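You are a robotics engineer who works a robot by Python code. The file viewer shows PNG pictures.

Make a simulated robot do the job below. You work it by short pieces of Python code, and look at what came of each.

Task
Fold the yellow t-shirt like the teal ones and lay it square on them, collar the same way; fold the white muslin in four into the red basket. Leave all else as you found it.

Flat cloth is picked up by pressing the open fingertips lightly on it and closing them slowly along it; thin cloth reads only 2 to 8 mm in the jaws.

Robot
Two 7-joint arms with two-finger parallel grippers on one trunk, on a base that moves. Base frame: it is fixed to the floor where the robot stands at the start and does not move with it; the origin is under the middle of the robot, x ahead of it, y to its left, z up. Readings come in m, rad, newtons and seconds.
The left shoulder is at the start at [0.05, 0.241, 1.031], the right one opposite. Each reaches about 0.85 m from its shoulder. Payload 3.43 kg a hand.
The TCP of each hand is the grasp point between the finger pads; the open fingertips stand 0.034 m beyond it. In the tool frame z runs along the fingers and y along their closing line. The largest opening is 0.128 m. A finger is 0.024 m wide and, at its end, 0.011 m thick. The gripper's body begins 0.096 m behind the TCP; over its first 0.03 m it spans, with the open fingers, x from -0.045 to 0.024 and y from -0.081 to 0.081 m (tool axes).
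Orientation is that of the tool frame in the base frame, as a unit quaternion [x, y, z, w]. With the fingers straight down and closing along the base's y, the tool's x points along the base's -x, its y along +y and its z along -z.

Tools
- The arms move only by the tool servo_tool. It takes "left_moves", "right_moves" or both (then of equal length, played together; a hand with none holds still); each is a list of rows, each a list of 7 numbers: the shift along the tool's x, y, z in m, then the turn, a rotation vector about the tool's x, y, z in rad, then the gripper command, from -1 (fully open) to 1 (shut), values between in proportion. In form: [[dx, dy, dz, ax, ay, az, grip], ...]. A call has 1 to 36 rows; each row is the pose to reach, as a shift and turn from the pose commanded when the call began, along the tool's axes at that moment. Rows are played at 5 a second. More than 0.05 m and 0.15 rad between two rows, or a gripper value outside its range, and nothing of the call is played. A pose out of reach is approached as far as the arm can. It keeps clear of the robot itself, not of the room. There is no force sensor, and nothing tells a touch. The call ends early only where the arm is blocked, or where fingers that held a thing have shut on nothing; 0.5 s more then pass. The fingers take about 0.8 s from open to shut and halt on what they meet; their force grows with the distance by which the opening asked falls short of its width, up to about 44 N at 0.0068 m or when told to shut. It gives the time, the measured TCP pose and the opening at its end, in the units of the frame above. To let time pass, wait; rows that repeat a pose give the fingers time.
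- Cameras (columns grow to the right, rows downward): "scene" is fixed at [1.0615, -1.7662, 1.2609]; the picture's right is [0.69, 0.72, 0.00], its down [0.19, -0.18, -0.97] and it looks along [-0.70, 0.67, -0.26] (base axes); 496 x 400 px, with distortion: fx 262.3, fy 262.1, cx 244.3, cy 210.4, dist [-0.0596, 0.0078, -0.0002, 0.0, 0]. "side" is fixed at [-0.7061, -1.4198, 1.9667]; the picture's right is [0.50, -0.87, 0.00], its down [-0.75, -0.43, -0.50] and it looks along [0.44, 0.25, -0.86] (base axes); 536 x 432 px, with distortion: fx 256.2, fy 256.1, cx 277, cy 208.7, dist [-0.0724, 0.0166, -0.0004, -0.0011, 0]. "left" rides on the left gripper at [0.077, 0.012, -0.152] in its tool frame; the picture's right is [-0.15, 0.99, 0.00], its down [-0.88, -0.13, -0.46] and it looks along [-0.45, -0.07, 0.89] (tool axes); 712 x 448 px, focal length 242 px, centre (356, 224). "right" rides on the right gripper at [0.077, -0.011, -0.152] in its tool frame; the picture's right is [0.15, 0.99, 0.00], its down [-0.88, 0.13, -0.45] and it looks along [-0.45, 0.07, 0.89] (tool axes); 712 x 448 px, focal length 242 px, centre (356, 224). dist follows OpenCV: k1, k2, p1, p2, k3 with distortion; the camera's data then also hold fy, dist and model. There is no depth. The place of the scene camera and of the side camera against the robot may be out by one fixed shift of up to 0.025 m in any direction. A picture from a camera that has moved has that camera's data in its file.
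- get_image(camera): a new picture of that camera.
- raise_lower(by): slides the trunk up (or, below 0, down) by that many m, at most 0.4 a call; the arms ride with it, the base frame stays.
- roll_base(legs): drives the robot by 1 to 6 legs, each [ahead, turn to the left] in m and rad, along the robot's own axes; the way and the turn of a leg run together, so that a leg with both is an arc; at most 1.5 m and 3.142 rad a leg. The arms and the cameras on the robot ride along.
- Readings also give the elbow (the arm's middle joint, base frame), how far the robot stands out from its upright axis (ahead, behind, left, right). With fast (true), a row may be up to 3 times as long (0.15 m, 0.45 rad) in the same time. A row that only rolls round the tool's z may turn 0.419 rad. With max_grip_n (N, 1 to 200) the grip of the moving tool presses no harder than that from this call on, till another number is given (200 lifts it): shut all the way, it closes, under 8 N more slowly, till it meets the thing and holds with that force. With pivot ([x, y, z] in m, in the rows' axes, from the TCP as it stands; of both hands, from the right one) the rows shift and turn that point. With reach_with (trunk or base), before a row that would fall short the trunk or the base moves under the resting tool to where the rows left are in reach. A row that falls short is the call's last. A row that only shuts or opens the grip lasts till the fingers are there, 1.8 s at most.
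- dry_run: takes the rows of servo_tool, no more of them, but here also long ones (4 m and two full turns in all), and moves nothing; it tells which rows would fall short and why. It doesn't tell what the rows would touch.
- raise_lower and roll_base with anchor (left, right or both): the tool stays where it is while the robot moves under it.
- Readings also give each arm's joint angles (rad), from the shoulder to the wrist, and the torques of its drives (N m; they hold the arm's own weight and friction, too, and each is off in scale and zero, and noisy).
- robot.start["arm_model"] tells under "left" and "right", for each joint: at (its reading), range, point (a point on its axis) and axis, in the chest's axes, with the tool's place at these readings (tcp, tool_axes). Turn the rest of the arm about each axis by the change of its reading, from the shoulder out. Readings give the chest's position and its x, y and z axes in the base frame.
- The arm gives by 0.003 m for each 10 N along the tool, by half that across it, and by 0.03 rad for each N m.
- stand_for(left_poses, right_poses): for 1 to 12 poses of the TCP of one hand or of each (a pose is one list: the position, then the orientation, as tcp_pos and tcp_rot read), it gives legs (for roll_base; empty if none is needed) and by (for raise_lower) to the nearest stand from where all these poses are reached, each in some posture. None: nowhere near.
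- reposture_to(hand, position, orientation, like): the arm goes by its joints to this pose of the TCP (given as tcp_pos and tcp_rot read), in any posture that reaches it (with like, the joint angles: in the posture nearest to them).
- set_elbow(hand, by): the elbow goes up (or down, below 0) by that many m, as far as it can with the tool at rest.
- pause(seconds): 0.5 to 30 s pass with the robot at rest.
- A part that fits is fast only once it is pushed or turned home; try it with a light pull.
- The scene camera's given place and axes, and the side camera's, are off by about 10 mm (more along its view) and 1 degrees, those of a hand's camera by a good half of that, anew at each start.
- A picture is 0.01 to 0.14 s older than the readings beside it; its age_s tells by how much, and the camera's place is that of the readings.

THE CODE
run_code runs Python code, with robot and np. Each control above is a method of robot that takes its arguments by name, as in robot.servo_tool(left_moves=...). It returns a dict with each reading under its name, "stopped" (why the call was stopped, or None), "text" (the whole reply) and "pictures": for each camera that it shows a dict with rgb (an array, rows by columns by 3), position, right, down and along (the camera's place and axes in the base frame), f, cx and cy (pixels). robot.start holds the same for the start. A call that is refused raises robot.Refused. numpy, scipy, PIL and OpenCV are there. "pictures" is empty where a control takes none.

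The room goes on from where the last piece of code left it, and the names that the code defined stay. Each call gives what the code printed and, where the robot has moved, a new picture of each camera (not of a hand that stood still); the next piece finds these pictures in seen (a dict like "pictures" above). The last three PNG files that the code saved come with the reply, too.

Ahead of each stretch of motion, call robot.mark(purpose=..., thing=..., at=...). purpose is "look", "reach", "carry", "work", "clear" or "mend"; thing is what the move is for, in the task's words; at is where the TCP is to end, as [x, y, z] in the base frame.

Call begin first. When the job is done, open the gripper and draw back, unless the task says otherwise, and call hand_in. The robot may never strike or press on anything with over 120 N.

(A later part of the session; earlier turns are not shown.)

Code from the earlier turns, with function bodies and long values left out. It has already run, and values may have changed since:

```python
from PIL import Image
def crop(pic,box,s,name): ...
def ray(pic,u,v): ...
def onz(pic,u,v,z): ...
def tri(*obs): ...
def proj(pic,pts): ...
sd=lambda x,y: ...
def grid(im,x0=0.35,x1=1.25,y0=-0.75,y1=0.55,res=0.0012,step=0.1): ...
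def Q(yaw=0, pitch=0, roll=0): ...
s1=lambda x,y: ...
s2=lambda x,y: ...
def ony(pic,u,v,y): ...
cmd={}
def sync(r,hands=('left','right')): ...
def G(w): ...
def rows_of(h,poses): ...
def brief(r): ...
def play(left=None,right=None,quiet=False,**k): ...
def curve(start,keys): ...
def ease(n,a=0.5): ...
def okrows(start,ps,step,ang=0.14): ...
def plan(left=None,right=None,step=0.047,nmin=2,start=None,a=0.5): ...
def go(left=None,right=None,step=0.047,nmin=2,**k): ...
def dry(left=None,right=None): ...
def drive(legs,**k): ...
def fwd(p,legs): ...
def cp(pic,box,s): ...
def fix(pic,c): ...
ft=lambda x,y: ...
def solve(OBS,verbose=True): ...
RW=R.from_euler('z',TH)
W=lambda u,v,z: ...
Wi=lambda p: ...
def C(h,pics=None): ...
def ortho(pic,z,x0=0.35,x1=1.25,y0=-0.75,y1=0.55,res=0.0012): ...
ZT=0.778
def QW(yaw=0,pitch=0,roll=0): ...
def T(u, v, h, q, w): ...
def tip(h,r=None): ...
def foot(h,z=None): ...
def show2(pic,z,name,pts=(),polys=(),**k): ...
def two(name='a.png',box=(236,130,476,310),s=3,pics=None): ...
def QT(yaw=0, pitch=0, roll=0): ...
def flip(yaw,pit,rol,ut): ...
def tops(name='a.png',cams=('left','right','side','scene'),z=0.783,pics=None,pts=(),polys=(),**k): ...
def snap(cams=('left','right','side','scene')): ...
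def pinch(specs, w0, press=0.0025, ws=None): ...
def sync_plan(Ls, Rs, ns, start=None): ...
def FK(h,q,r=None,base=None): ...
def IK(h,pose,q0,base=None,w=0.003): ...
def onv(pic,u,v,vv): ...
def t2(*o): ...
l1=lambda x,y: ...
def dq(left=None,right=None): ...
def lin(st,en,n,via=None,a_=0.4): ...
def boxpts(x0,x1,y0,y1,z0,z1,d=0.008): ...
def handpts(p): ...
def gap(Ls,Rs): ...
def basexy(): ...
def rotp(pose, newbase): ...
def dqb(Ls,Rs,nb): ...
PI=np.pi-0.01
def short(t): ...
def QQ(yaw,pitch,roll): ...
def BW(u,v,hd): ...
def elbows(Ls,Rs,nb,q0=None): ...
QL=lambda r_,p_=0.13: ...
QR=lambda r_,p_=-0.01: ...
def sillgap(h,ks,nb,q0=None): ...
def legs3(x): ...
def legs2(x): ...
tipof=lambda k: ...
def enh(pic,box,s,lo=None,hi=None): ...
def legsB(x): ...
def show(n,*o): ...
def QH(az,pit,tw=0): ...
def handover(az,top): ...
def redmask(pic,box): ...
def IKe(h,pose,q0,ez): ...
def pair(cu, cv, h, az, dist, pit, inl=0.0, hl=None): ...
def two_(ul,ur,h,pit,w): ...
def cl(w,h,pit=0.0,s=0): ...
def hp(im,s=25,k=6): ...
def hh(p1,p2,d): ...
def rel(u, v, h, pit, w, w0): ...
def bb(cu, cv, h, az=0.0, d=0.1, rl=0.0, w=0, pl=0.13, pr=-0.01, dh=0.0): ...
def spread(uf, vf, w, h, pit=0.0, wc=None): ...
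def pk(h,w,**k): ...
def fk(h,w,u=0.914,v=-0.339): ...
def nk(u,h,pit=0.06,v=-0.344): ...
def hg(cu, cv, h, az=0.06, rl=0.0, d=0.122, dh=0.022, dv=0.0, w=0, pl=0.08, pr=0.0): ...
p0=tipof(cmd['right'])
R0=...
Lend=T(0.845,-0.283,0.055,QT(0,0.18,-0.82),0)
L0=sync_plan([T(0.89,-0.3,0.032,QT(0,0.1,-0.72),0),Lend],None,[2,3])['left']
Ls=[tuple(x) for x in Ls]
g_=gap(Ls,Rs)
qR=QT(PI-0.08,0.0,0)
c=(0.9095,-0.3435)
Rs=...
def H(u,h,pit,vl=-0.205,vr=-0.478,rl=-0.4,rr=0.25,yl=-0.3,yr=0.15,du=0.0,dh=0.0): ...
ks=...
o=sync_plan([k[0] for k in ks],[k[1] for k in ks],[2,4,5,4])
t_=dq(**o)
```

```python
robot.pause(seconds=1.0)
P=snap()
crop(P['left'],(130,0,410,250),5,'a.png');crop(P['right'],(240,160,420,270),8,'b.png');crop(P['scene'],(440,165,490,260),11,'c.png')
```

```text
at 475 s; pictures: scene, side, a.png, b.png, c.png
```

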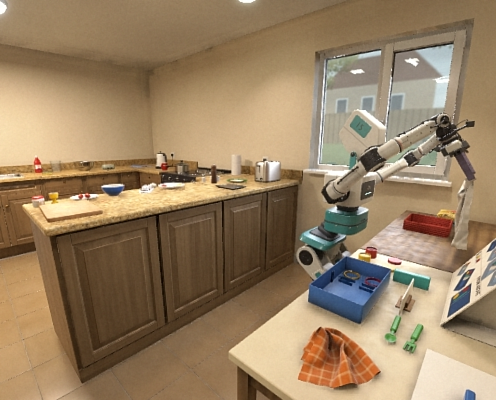

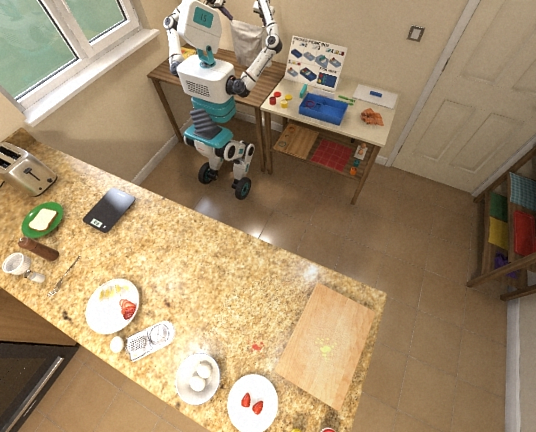

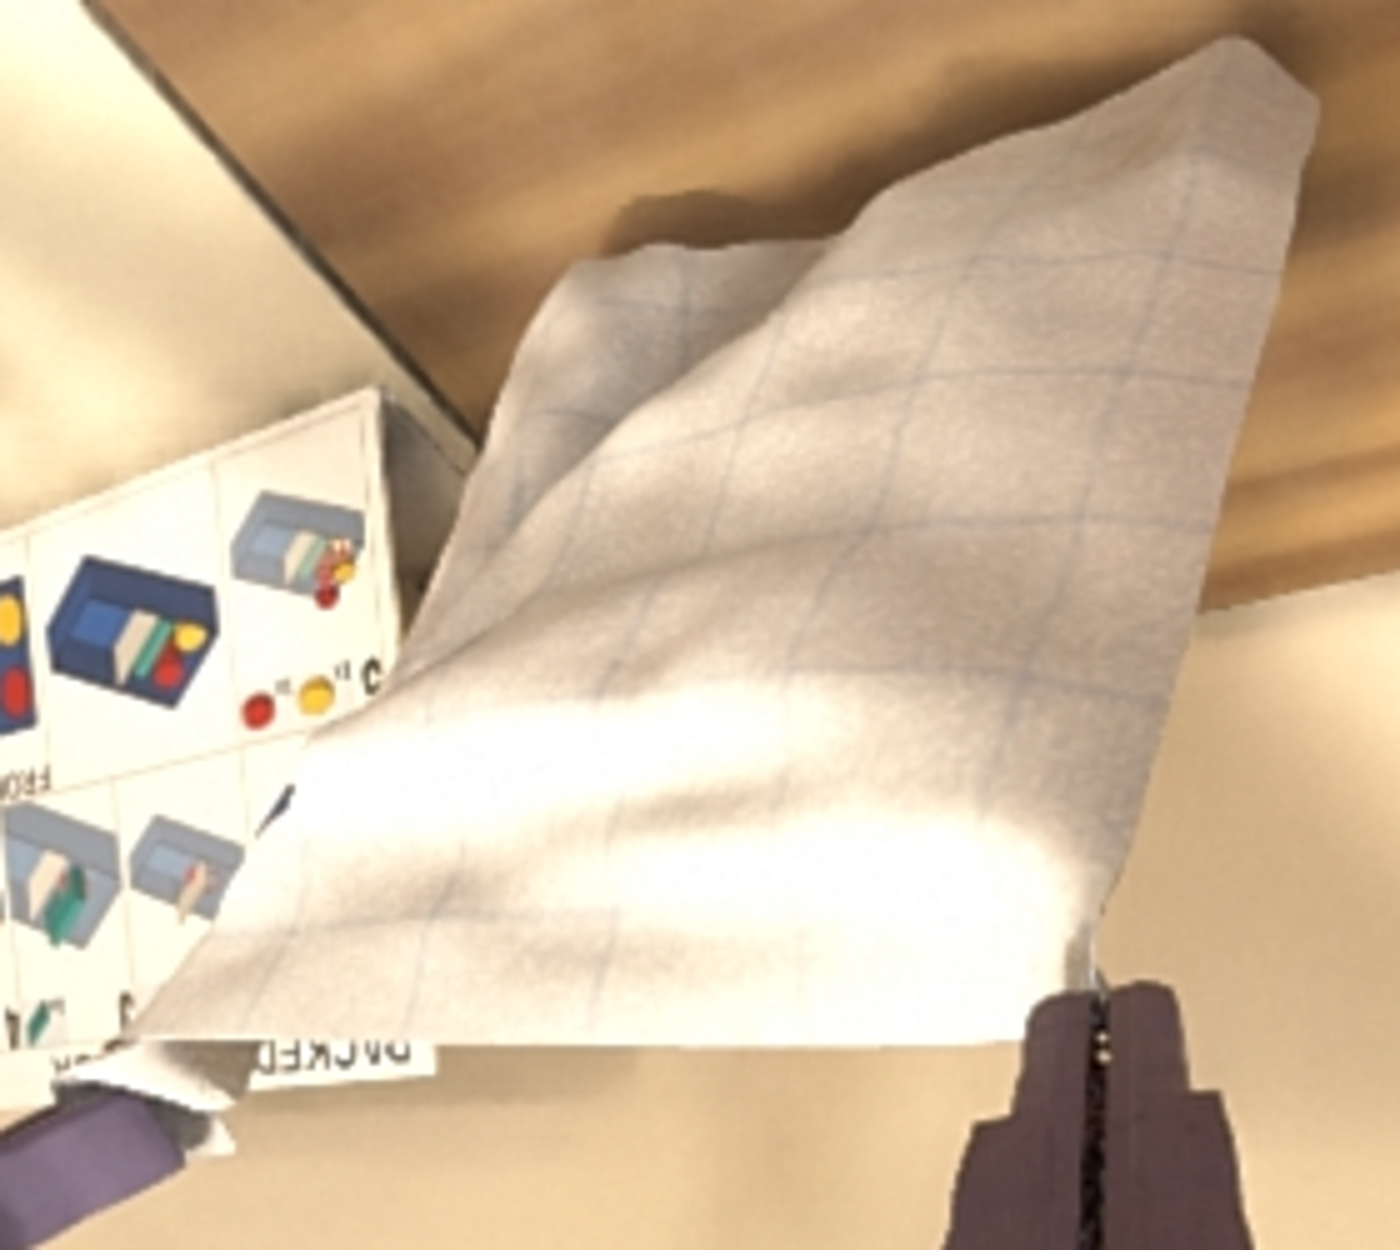

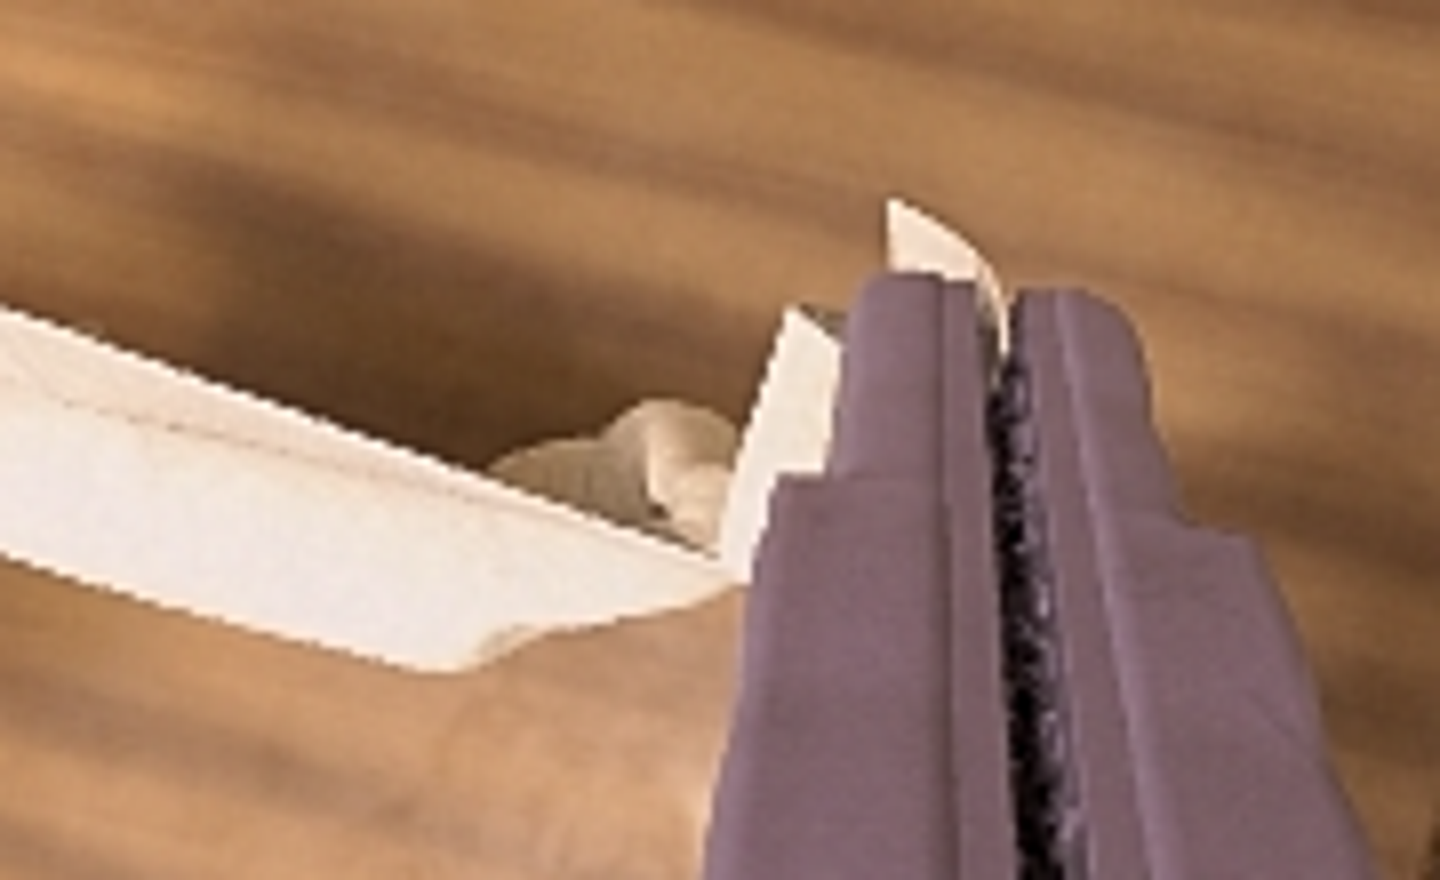

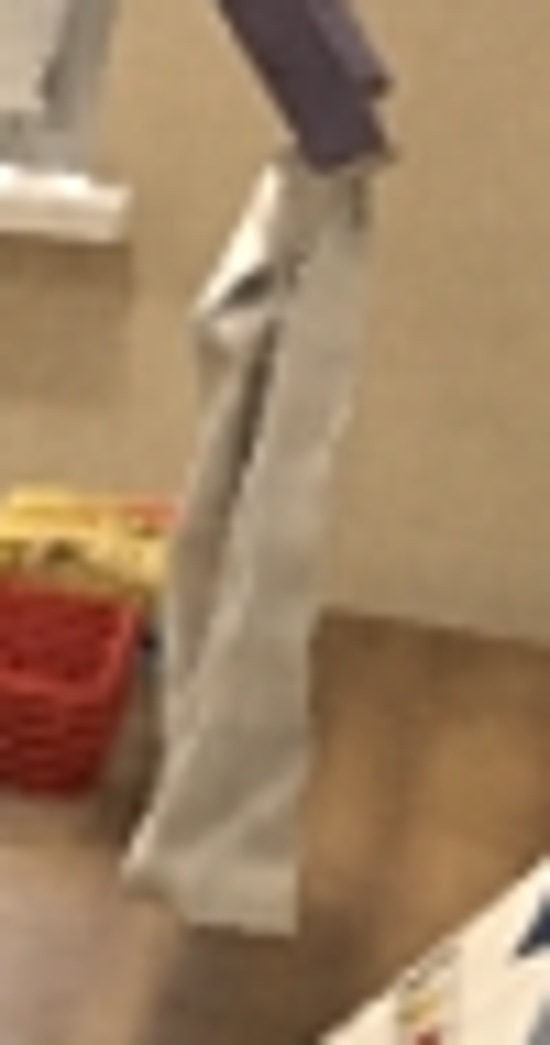

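```python
Al=cp(C('left',P),(130,0,410,250),5);Br=cp(C('right',P),(240,160,420,270),8)
tp=tip('right');print(tp,Wi(P['left']['position'])-[0,0,ZT],Wi(P['right']['position'])-[0,0,ZT])
for nm,a,b in [('turn',(130,1038),(722,560)),('p2',(250,1050),(790,310)),('p2b',(245,1100),(790,310)),('tip',(232,1148),(890,198))]:
    x=t2(Al(*a),Br(*b));print(nm,np.round(x[0]-tp,4),x[1])
q=cmd['right'][1];print(RW.inv().apply(q.apply(np.eye(3))))
crop(P['left'],(125,185,195,245),16,'a.png');crop(P['right'],(300,175,400,255),12,'b.png');crop(P['side'],(245,10,285,75),16,'c.png')
```

```text
[ 0.9308 -0.4782  0.3749] [ 0.771  -0.1275  0.4742] [ 0.8965 -0.5054  0.5724]
turn [-0.0204  0.0209 -0.0112] [0.0006 0.0006]
p2 [ 0.0059  0.0221 -0.0214] [0.0023 0.0023]
p2b [ 0.007   0.021  -0.0097] [0.0012 0.0012]
tip [0.0161 0.0115 0.0005] [0.0005 0.0005]
[[ 0.8442  0.0072  0.536 ]
 [ 0.119  -0.9775 -0.1743]
 [ 0.5227  0.2109 -0.826 ]]
at 475 s; pictures: a.png, b.png, c.png
```

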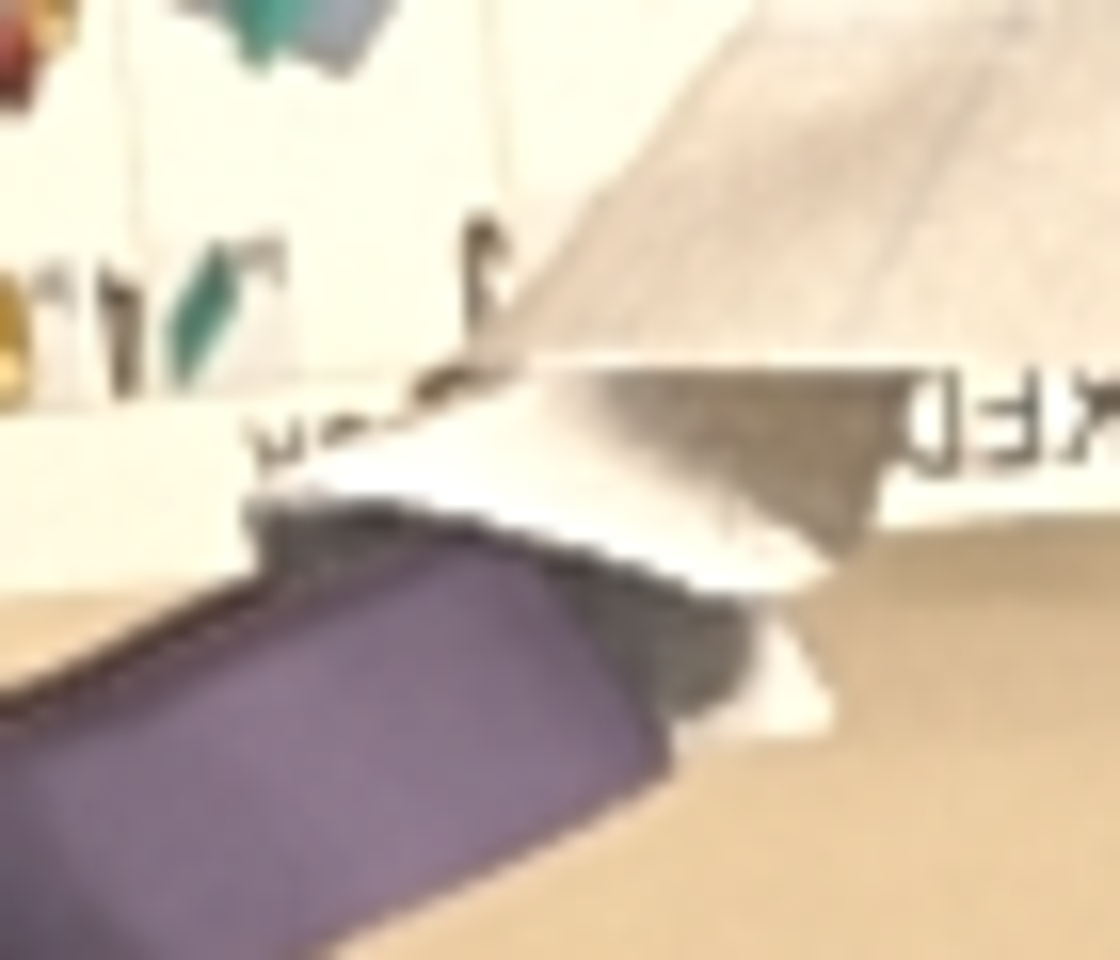

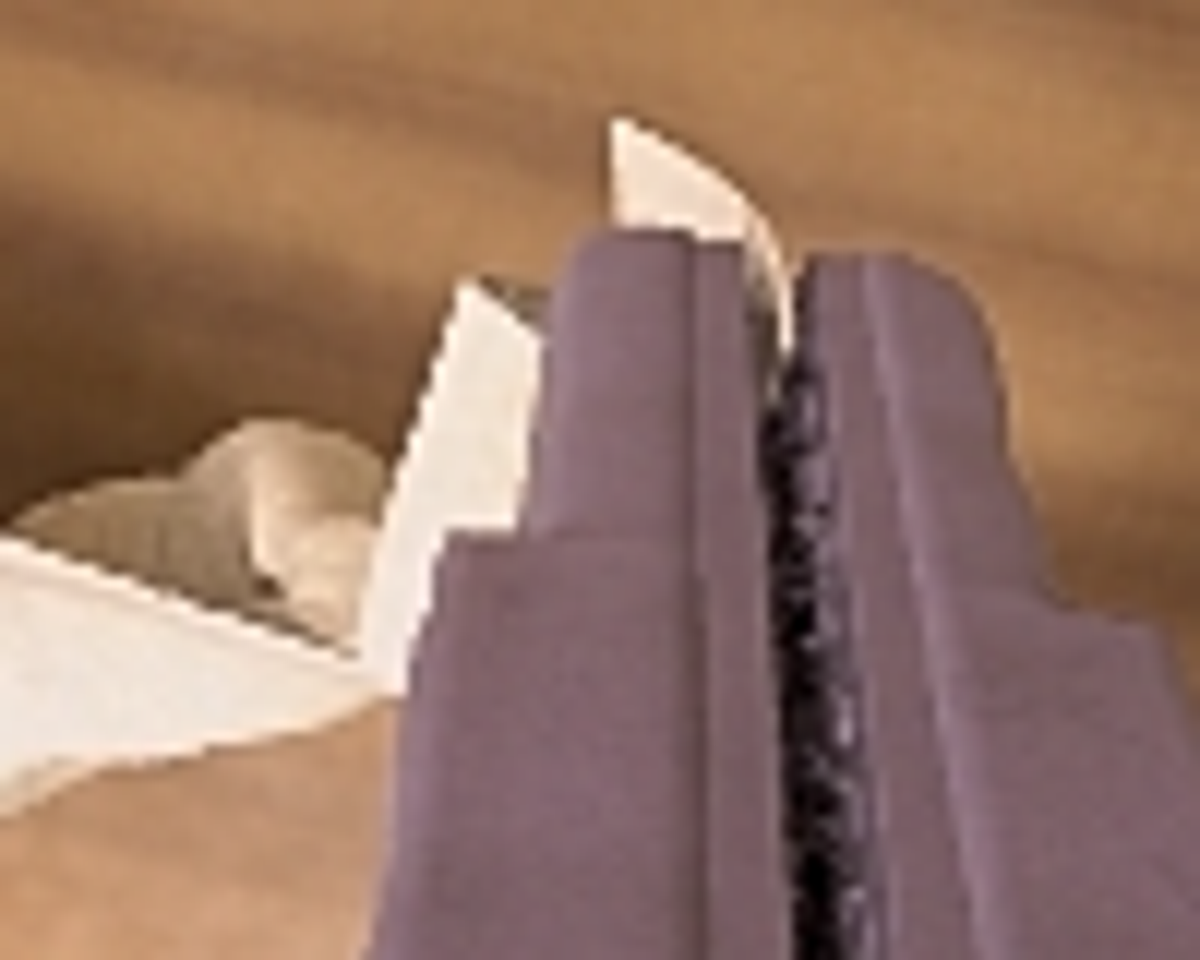

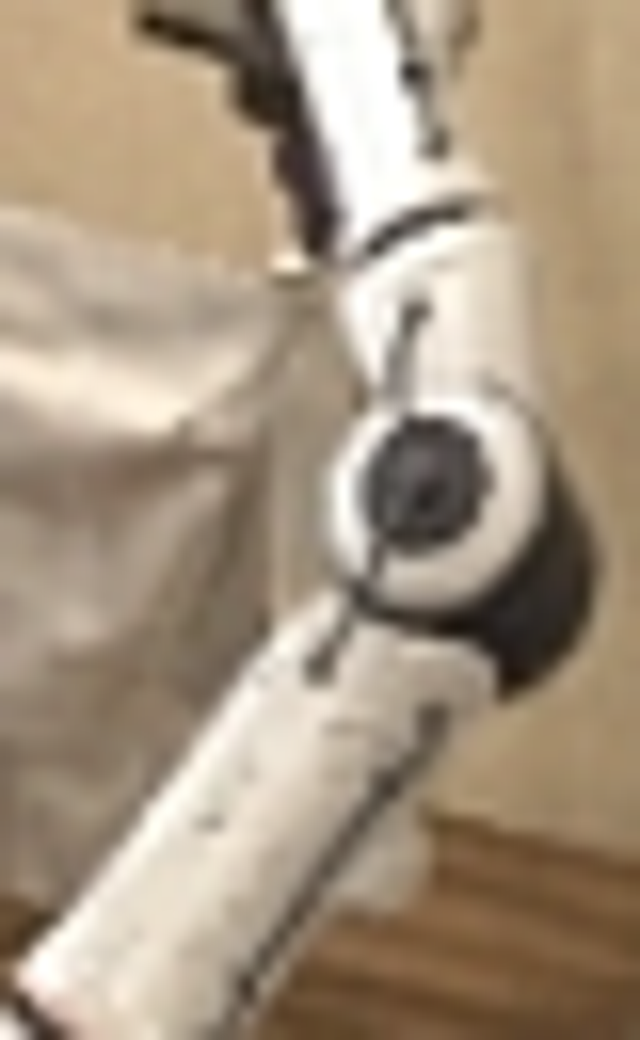

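```python
robot.mark(purpose='work',thing='white muslin',at=[float(x) for x in W(0.74,-0.2,ZT+0.4)])
def H2(u,h,pit,yl,yr,vl=-0.205,vr=-0.478,rl=-0.4,rr=0.25,du=0.0,dh=0.0,pr=None):
    return T(u,vl,h,QT(yl,pit,rl),0),T(u+du,vr,h+dh,QT(yr,pit if pr is None else pr,rr),0)
ks=[H2(0.89,0.375,0.47,-0.5,2.3),H2(0.85,0.375,0.4,-0.7,1.3),H2(0.81,0.375,0.32,-0.9,0.3,rr=0.3)]
o=sync_plan([k[0] for k in ks],[k[1] for k in ks],[7,7,7])
t_=dq(**o);print(t_,gap(o['left'],o['right']).min())
if 'every row' in t_:
    r=play(**o)
    P=snap()
    crop(P['scene'],(406,140,486,265),8,'a.png');Image.fromarray(np.vstack([P['left']['rgb'],P['right']['rgb']])).resize((1068,1344),Image.BICUBIC).save('c.png')
```

```text
every row is in reach 0.172
t 480.7 stopped None
  left [ 0.8118 -0.1309  1.1822] err [ 0.0001 -0.0005 -0.0005] w 0.0015 elbow [0.579, 0.128, 1.199] q [2.29, 0.698, -1.407, 1.436, -1.084, 1.714, -2.988]
  right [ 0.8339 -0.4249  1.1837] err [-0.0005 -0.0003 -0.0001] w 0.0023 elbow [0.583, -0.687, 1.255] q [2.548, 0.56, -1.845, 1.321, 2.297, -1.593, 0.527]
  base [0.3588, -0.3085, 0.04] chest [0.3603, -0.3066, 1.0316]
at 481 s; pictures: scene, right, left, side, a.png, c.png
```

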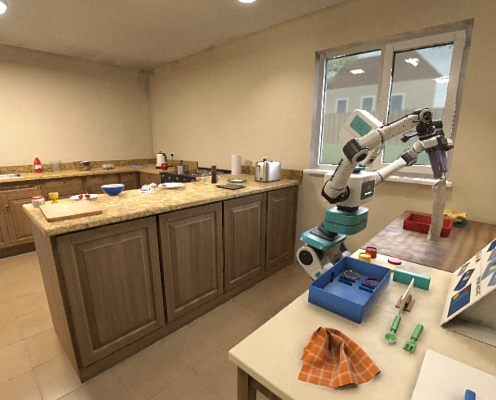

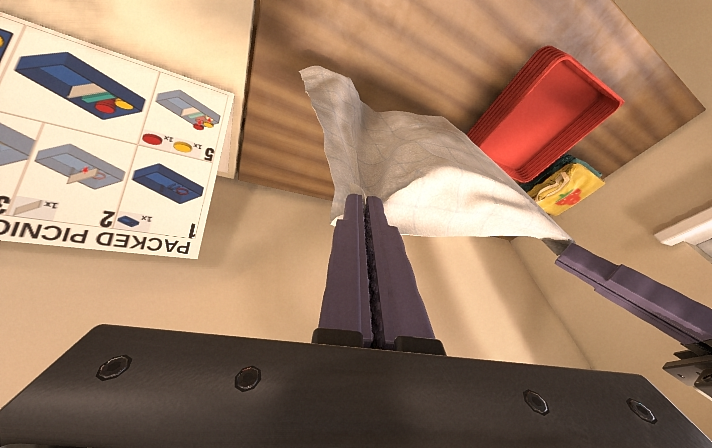

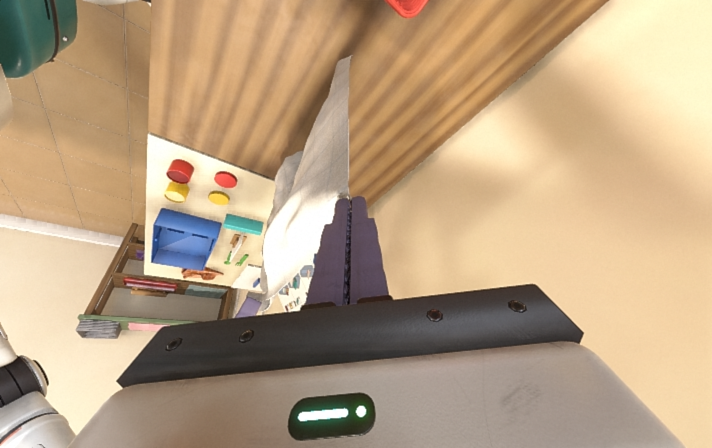

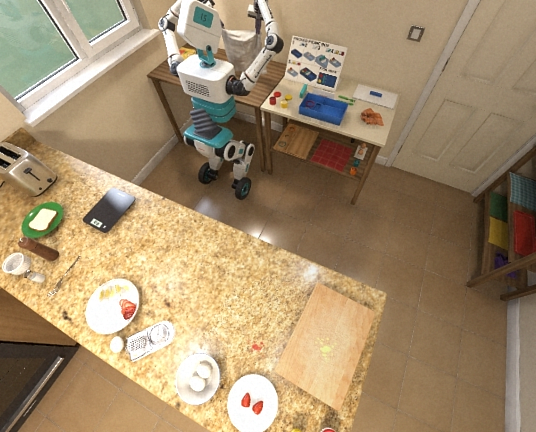

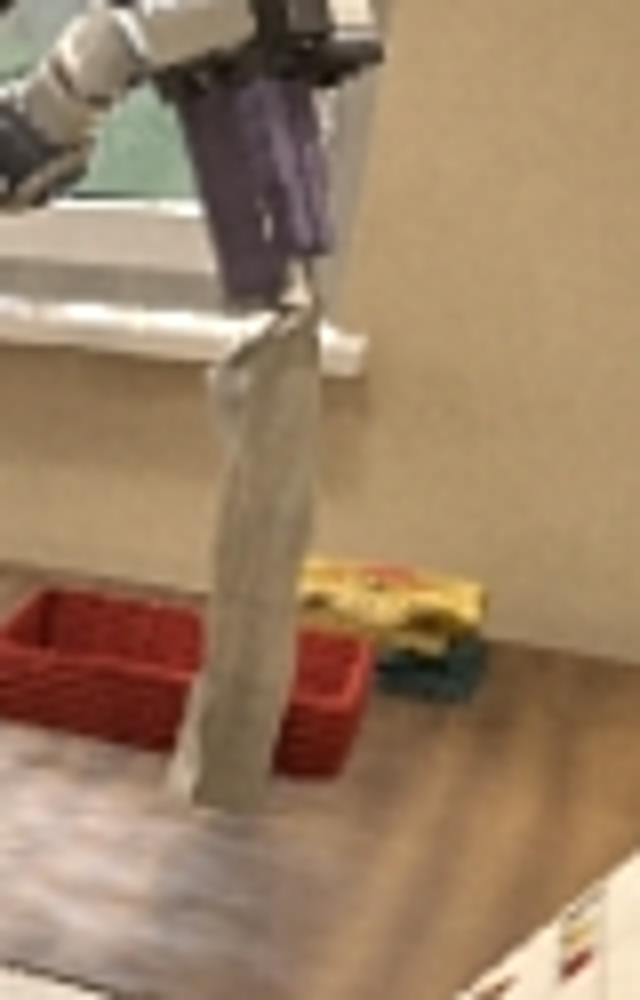

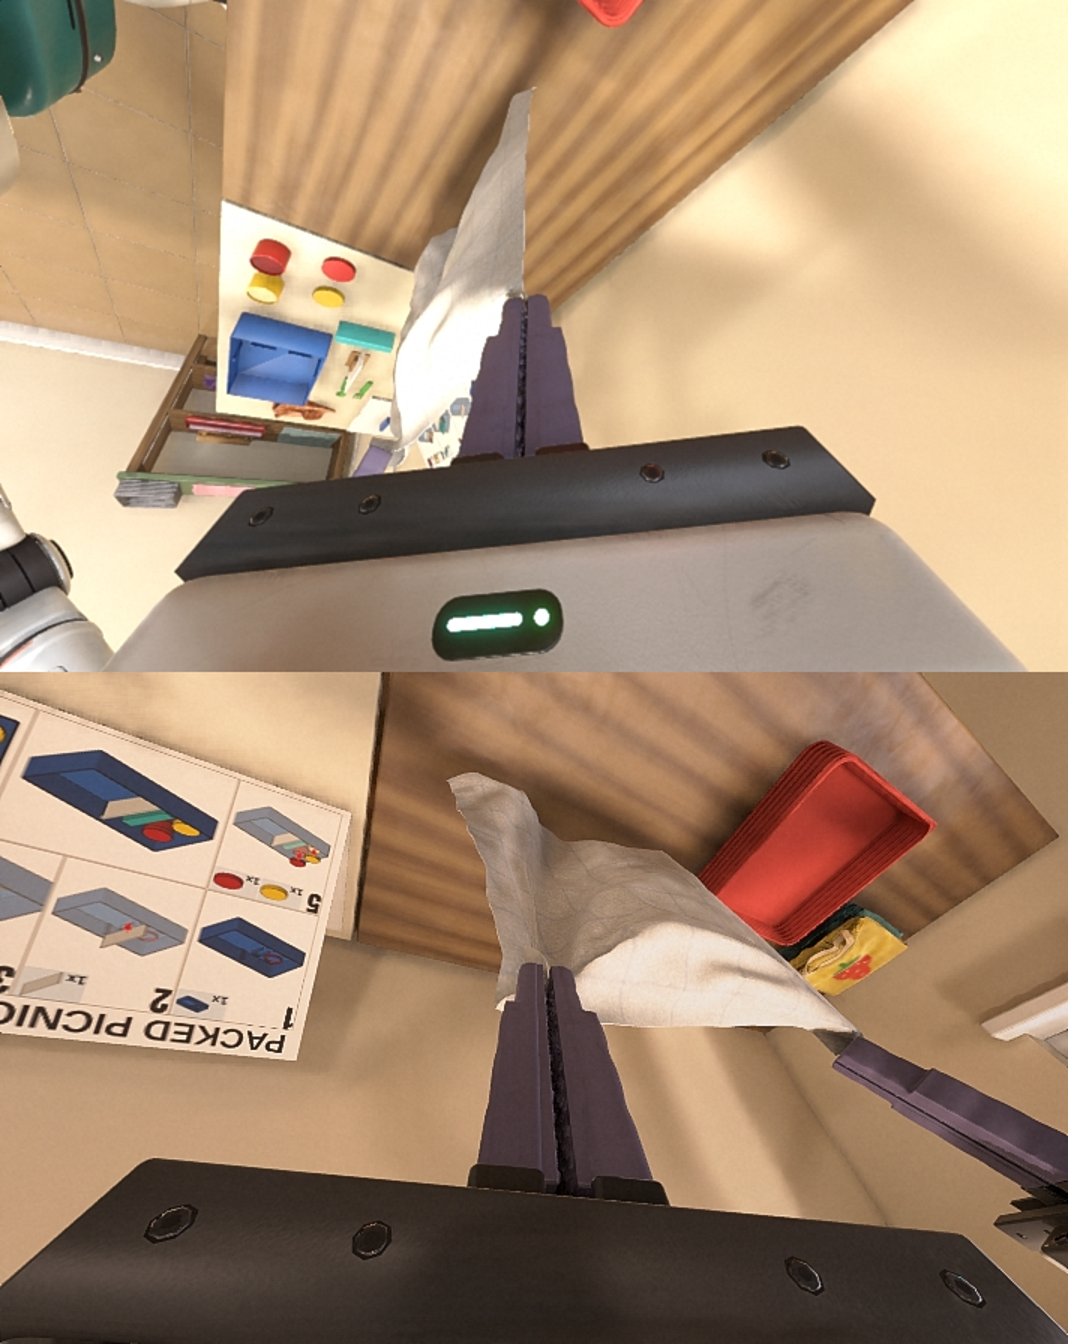

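```python
vL,vR=-0.19,-0.479
ks=[H2(0.73,0.368,0.2,-0.9,-0.35,vl=-0.195,vr=-0.48,rl=-0.35,rr=0.3),
    H2(0.685,0.335,0.12,-0.9,-0.7,vl=vL,vr=vR,rl=-0.3,rr=0.3),
    H2(0.75,0.275,0.12,-0.8,-0.8,vl=vL,vr=vR,rl=-0.3,rr=0.28),
    H2(0.87,0.16,0.22,-0.6,-0.8,vl=vL,vr=vR,rl=-0.25,rr=0.2),
    H2(0.97,0.075,0.36,-0.5,-0.8,vl=vL,vr=vR,rl=-0.2,rr=0.1),
    H2(1.005,0.055,0.42,-0.45,-0.8,vl=vL,vr=vR,rl=-0.2,rr=0.08)]
o=sync_plan([k[0] for k in ks],[k[1] for k in ks],[6,4,4,5,4,2])
t_=dq(**o);print(t_,gap(o['left'],o['right']).min())
hp_=np.array([Wi(p_) for p_ in handpts(o['right'][-1])]);print(hp_.min(0),hp_.max(0))
crop(P['right'],(280,50,460,250),5,'b.png')
```

```text
every row is in reach 0.154
[ 0.8189 -0.5782  0.824 ] [ 1.0337 -0.3964  1.1446]
at 481 s; pictures: scene, side, b.png
```

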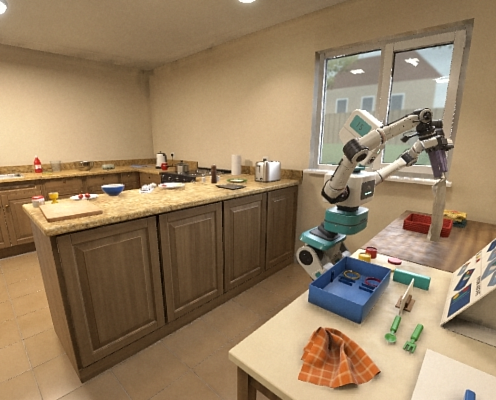

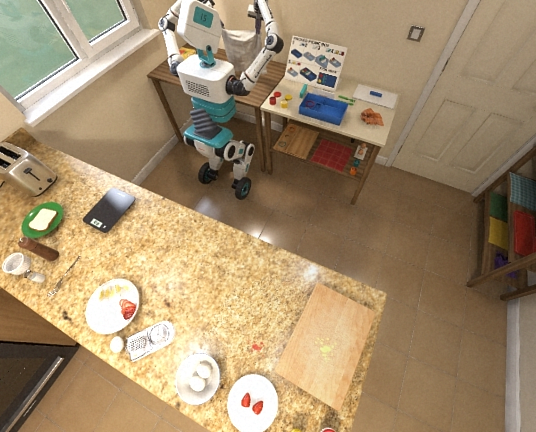

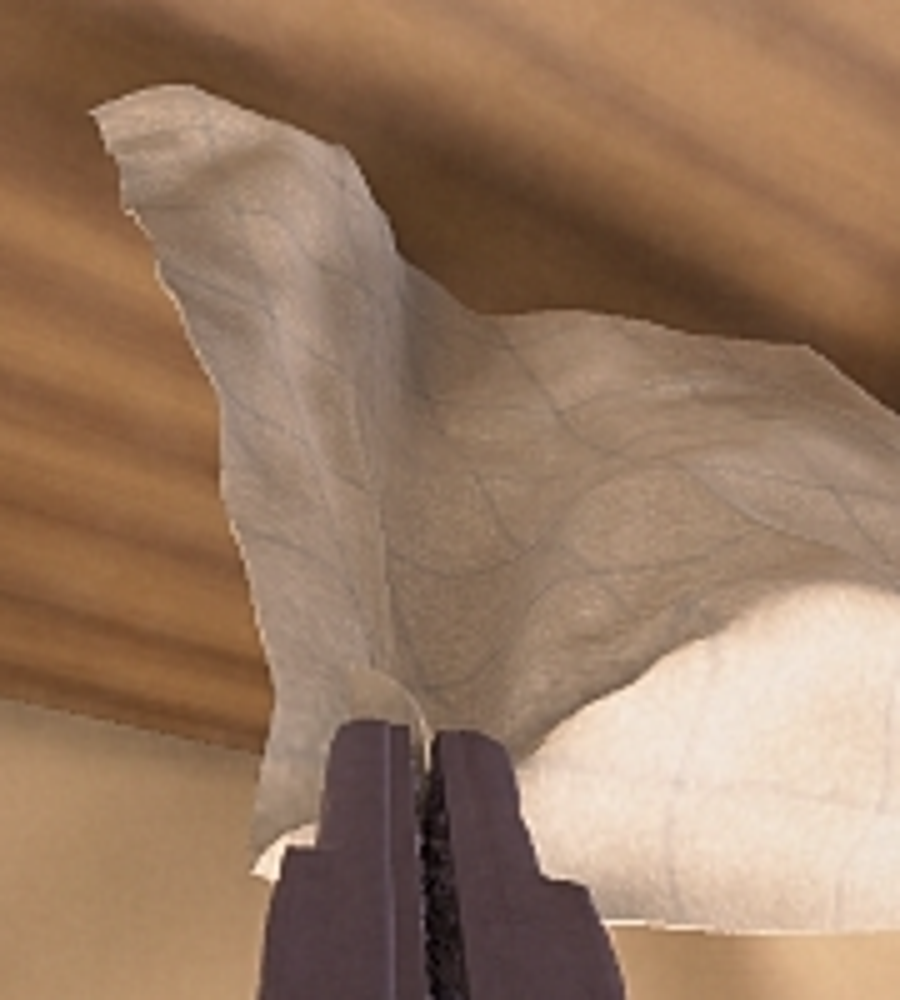

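```python
import inspect
print(tip('left'),tip('right'))
print(type(o),{k:len(v) for k,v in o.items()})
for h in ('left','right'):
    print(h,[np.round(tipof(p),3).tolist() for p in o[h]][::3])
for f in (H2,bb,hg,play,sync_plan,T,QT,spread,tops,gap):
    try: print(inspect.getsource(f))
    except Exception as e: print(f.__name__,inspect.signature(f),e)
```

```text
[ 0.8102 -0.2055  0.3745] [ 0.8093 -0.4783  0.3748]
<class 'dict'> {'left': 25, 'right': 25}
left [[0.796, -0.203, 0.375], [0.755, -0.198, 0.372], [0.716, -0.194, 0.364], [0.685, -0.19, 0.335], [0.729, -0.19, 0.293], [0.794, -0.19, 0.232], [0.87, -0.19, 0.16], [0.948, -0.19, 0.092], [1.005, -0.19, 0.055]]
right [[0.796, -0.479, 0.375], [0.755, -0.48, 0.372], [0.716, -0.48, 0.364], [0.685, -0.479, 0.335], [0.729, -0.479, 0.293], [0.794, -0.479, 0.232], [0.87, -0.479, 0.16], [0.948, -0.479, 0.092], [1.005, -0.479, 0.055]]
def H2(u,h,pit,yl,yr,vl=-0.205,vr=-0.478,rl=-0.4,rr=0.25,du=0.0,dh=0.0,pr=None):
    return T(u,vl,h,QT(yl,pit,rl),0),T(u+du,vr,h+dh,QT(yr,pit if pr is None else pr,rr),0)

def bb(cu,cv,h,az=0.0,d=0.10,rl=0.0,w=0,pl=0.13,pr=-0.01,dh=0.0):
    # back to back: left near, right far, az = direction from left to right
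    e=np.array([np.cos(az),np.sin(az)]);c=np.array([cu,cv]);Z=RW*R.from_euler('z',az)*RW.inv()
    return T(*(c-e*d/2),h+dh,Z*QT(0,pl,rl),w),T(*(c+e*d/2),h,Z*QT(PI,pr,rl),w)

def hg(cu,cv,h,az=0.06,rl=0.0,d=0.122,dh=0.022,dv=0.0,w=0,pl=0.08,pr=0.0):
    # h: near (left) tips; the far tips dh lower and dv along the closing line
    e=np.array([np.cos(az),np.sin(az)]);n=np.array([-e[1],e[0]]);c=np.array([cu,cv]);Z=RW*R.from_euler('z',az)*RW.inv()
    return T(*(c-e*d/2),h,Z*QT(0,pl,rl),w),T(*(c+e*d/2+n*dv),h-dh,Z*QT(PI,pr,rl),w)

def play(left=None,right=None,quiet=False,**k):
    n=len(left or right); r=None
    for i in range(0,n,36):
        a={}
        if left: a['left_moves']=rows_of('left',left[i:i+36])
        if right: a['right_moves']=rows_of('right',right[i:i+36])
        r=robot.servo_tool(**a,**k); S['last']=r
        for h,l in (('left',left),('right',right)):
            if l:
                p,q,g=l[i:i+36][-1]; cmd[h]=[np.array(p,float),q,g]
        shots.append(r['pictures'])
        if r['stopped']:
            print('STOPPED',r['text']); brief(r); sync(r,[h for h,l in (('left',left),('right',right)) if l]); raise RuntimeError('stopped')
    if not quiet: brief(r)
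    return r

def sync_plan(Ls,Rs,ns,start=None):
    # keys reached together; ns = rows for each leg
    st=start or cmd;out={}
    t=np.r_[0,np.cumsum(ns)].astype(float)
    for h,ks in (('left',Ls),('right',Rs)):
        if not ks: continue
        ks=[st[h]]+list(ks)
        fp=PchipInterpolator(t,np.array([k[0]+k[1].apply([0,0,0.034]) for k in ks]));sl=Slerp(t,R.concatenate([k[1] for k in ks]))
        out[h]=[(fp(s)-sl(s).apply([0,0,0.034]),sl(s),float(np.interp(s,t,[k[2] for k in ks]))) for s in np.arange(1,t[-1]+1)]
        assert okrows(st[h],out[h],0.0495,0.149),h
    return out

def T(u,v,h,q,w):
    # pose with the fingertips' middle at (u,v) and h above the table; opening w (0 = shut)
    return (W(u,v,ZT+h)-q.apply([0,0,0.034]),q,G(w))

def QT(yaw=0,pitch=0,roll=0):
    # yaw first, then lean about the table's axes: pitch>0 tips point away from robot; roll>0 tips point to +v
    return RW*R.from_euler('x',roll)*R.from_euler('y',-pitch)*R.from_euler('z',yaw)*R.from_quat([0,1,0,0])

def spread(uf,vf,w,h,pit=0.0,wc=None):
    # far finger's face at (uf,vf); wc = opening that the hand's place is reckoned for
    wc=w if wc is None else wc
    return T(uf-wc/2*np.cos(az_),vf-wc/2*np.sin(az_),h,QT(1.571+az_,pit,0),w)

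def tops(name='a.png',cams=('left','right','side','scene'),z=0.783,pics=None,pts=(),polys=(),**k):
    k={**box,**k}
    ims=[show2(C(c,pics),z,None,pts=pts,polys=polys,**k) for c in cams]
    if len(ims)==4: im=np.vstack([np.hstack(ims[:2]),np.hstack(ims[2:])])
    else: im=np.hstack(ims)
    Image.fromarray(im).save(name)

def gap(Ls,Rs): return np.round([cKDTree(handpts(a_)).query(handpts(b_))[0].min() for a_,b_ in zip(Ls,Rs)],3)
at 481 s; pictures: none, as the robot has not moved
```

```python
robot.mark(purpose="work",thing="white muslin",at=[float(x) for x in o['left'][-1][0]])
r=play(**o)
P=snap()
tops('a.png',pics=P,x0=0.55,x1=1.15,y0=-0.62,y1=-0.05,res=0.0012)
print(tip('left'),tip('right'))
```

```text
t 486.5 stopped None
  left [ 1.0028 -0.1075  0.8631] err [ 0.0005 -0.0005 -0.0003] w 0.0015 elbow [0.659, 0.101, 1.078] q [1.758, 0.583, -1.737, 1.318, -1.56, 1.122, -2.759]
  right [ 1.0256 -0.4039  0.864 ] err [ 0.0004 -0.0001  0.0001] w 0.0023 elbow [0.703, -0.615, 1.139] q [1.976, 0.319, -2.145, 1.197, 1.868, -0.969, 1.58]
  base [0.3588, -0.3085, 0.04] chest [0.3606, -0.3067, 1.0307]
[ 1.0051 -0.1905  0.0545] [ 1.0053 -0.479   0.055 ]
at 487 s; pictures: scene, right, left, side, a.png
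```

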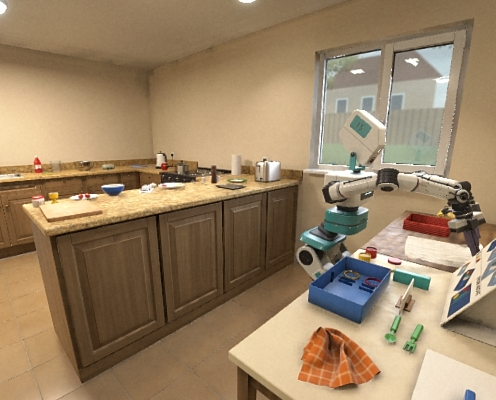

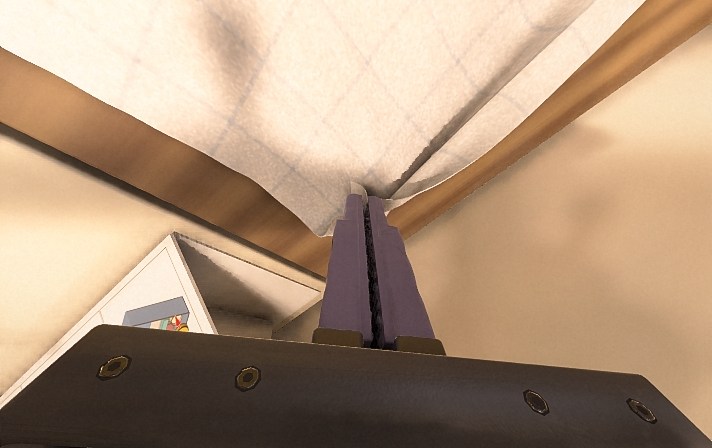

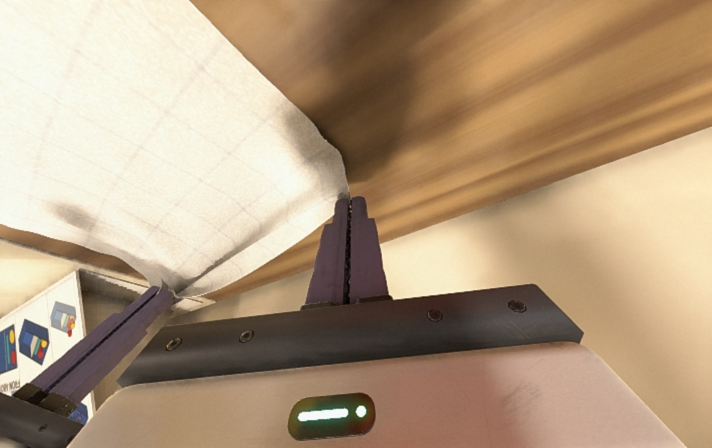

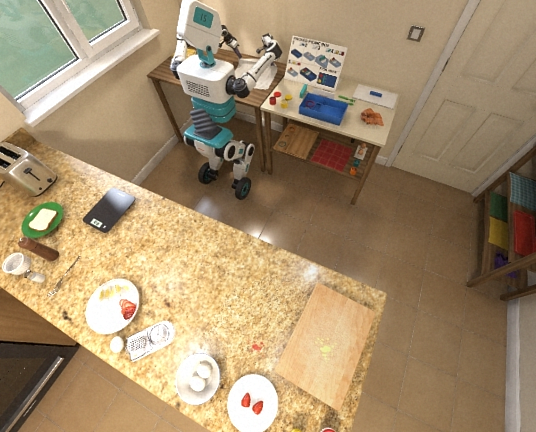

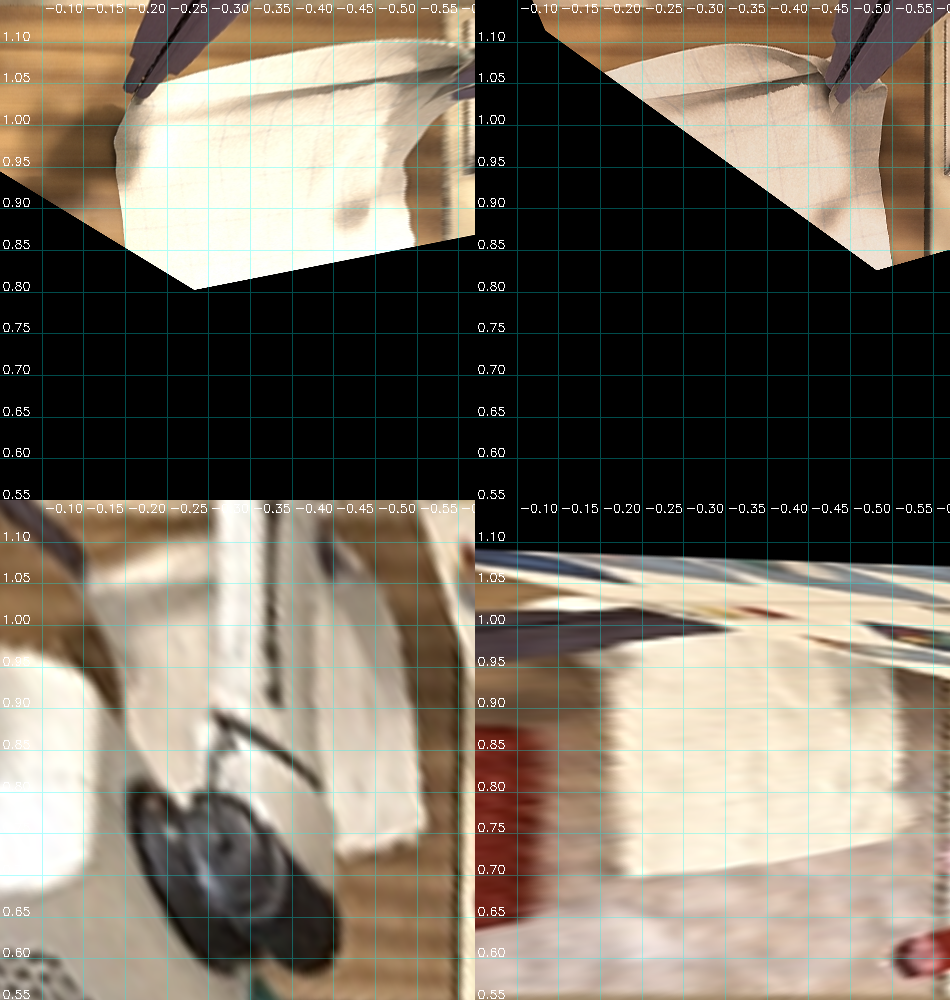

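```python
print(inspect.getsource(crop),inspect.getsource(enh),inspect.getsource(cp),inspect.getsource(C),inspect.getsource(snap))
a=np.array(Image.fromarray(P['scene']['rgb'][200:285,380:496]).resize((116*9,85*9),Image.BICUBIC))
b=np.array(Image.fromarray(P['side']['rgb'][40:105,215:295]).resize((80*12,65*12),Image.BICUBIC))
Image.fromarray(a).save('a.png');Image.fromarray(b).save('b.png')
```

```text
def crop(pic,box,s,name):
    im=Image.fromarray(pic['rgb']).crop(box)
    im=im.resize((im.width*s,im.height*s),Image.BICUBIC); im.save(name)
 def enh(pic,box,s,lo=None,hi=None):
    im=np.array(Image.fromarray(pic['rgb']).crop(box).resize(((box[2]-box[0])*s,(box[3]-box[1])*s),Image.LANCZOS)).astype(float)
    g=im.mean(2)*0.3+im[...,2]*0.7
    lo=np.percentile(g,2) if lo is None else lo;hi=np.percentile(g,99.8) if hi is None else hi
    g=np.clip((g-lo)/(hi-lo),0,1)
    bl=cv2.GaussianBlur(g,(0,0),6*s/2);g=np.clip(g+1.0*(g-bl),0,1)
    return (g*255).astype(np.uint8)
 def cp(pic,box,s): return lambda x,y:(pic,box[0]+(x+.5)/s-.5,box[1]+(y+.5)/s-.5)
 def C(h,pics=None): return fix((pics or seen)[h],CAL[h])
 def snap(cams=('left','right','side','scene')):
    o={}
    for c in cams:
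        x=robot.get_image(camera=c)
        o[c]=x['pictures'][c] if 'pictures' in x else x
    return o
at 487 s; pictures: a.png, b.png
```

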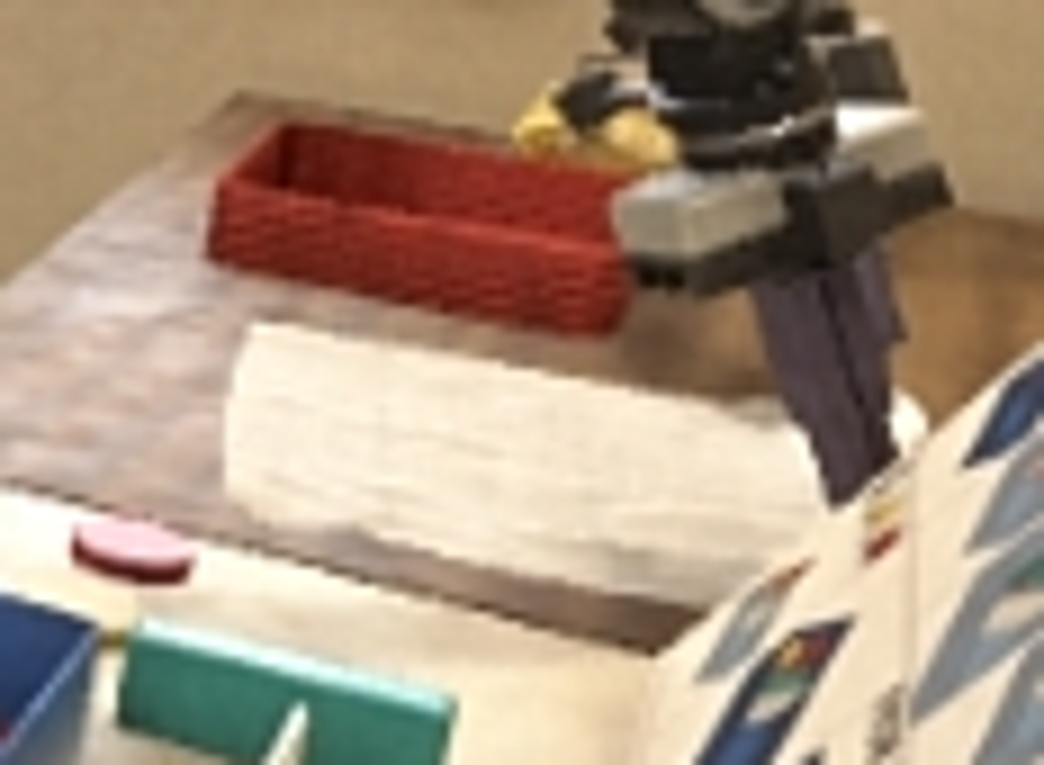

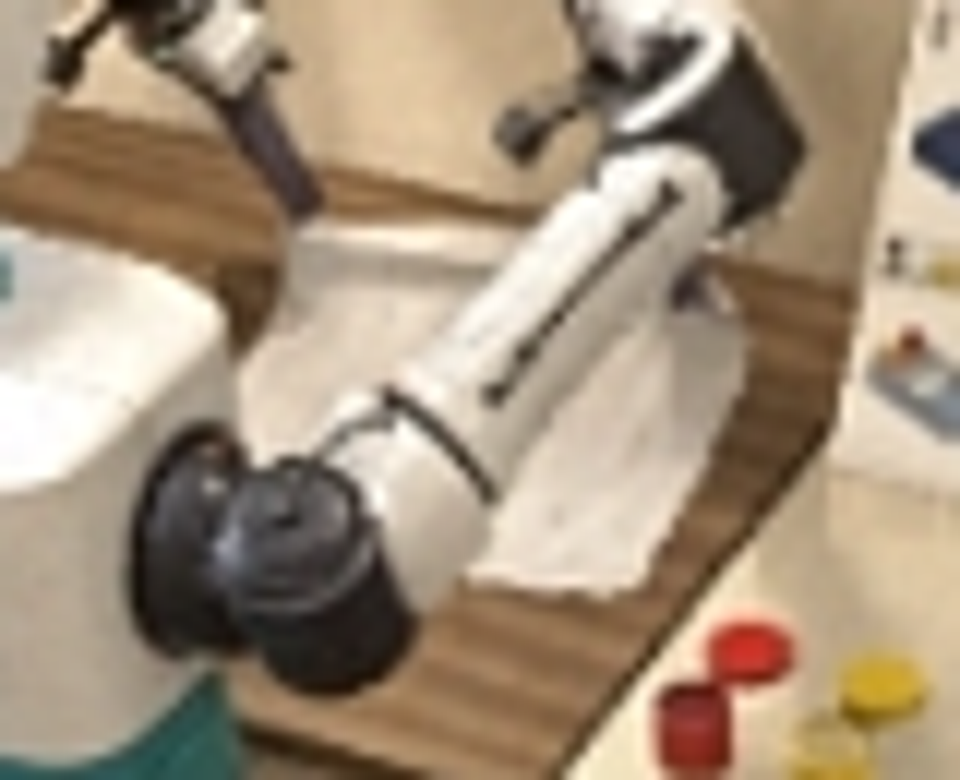

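```python
Image.fromarray(enh(P['right'],(0,0,712,260),2,120,255)).save('a.png')
Image.fromarray(enh(P['left'],(0,0,420,320),2,170,255)).save('b.png')
Ps=[snap(('side','scene')) for _ in range(6)]
sc=np.mean([p['scene']['rgb'].astype(float) for p in Ps],0);sd=np.mean([p['side']['rgb'].astype(float) for p in Ps],0)
PA={'scene':{**Ps[0]['scene'],'rgb':sc.astype(np.uint8)},'side':{**Ps[0]['side'],'rgb':sd.astype(np.uint8)}}
tops('c.png',cams=('side','scene'),pics=PA,z=0.781,x0=0.65,x1=1.08,y0=-0.6,y1=-0.13,res=0.0008)
```

```text
at 487 s; pictures: a.png, b.png, c.png
```

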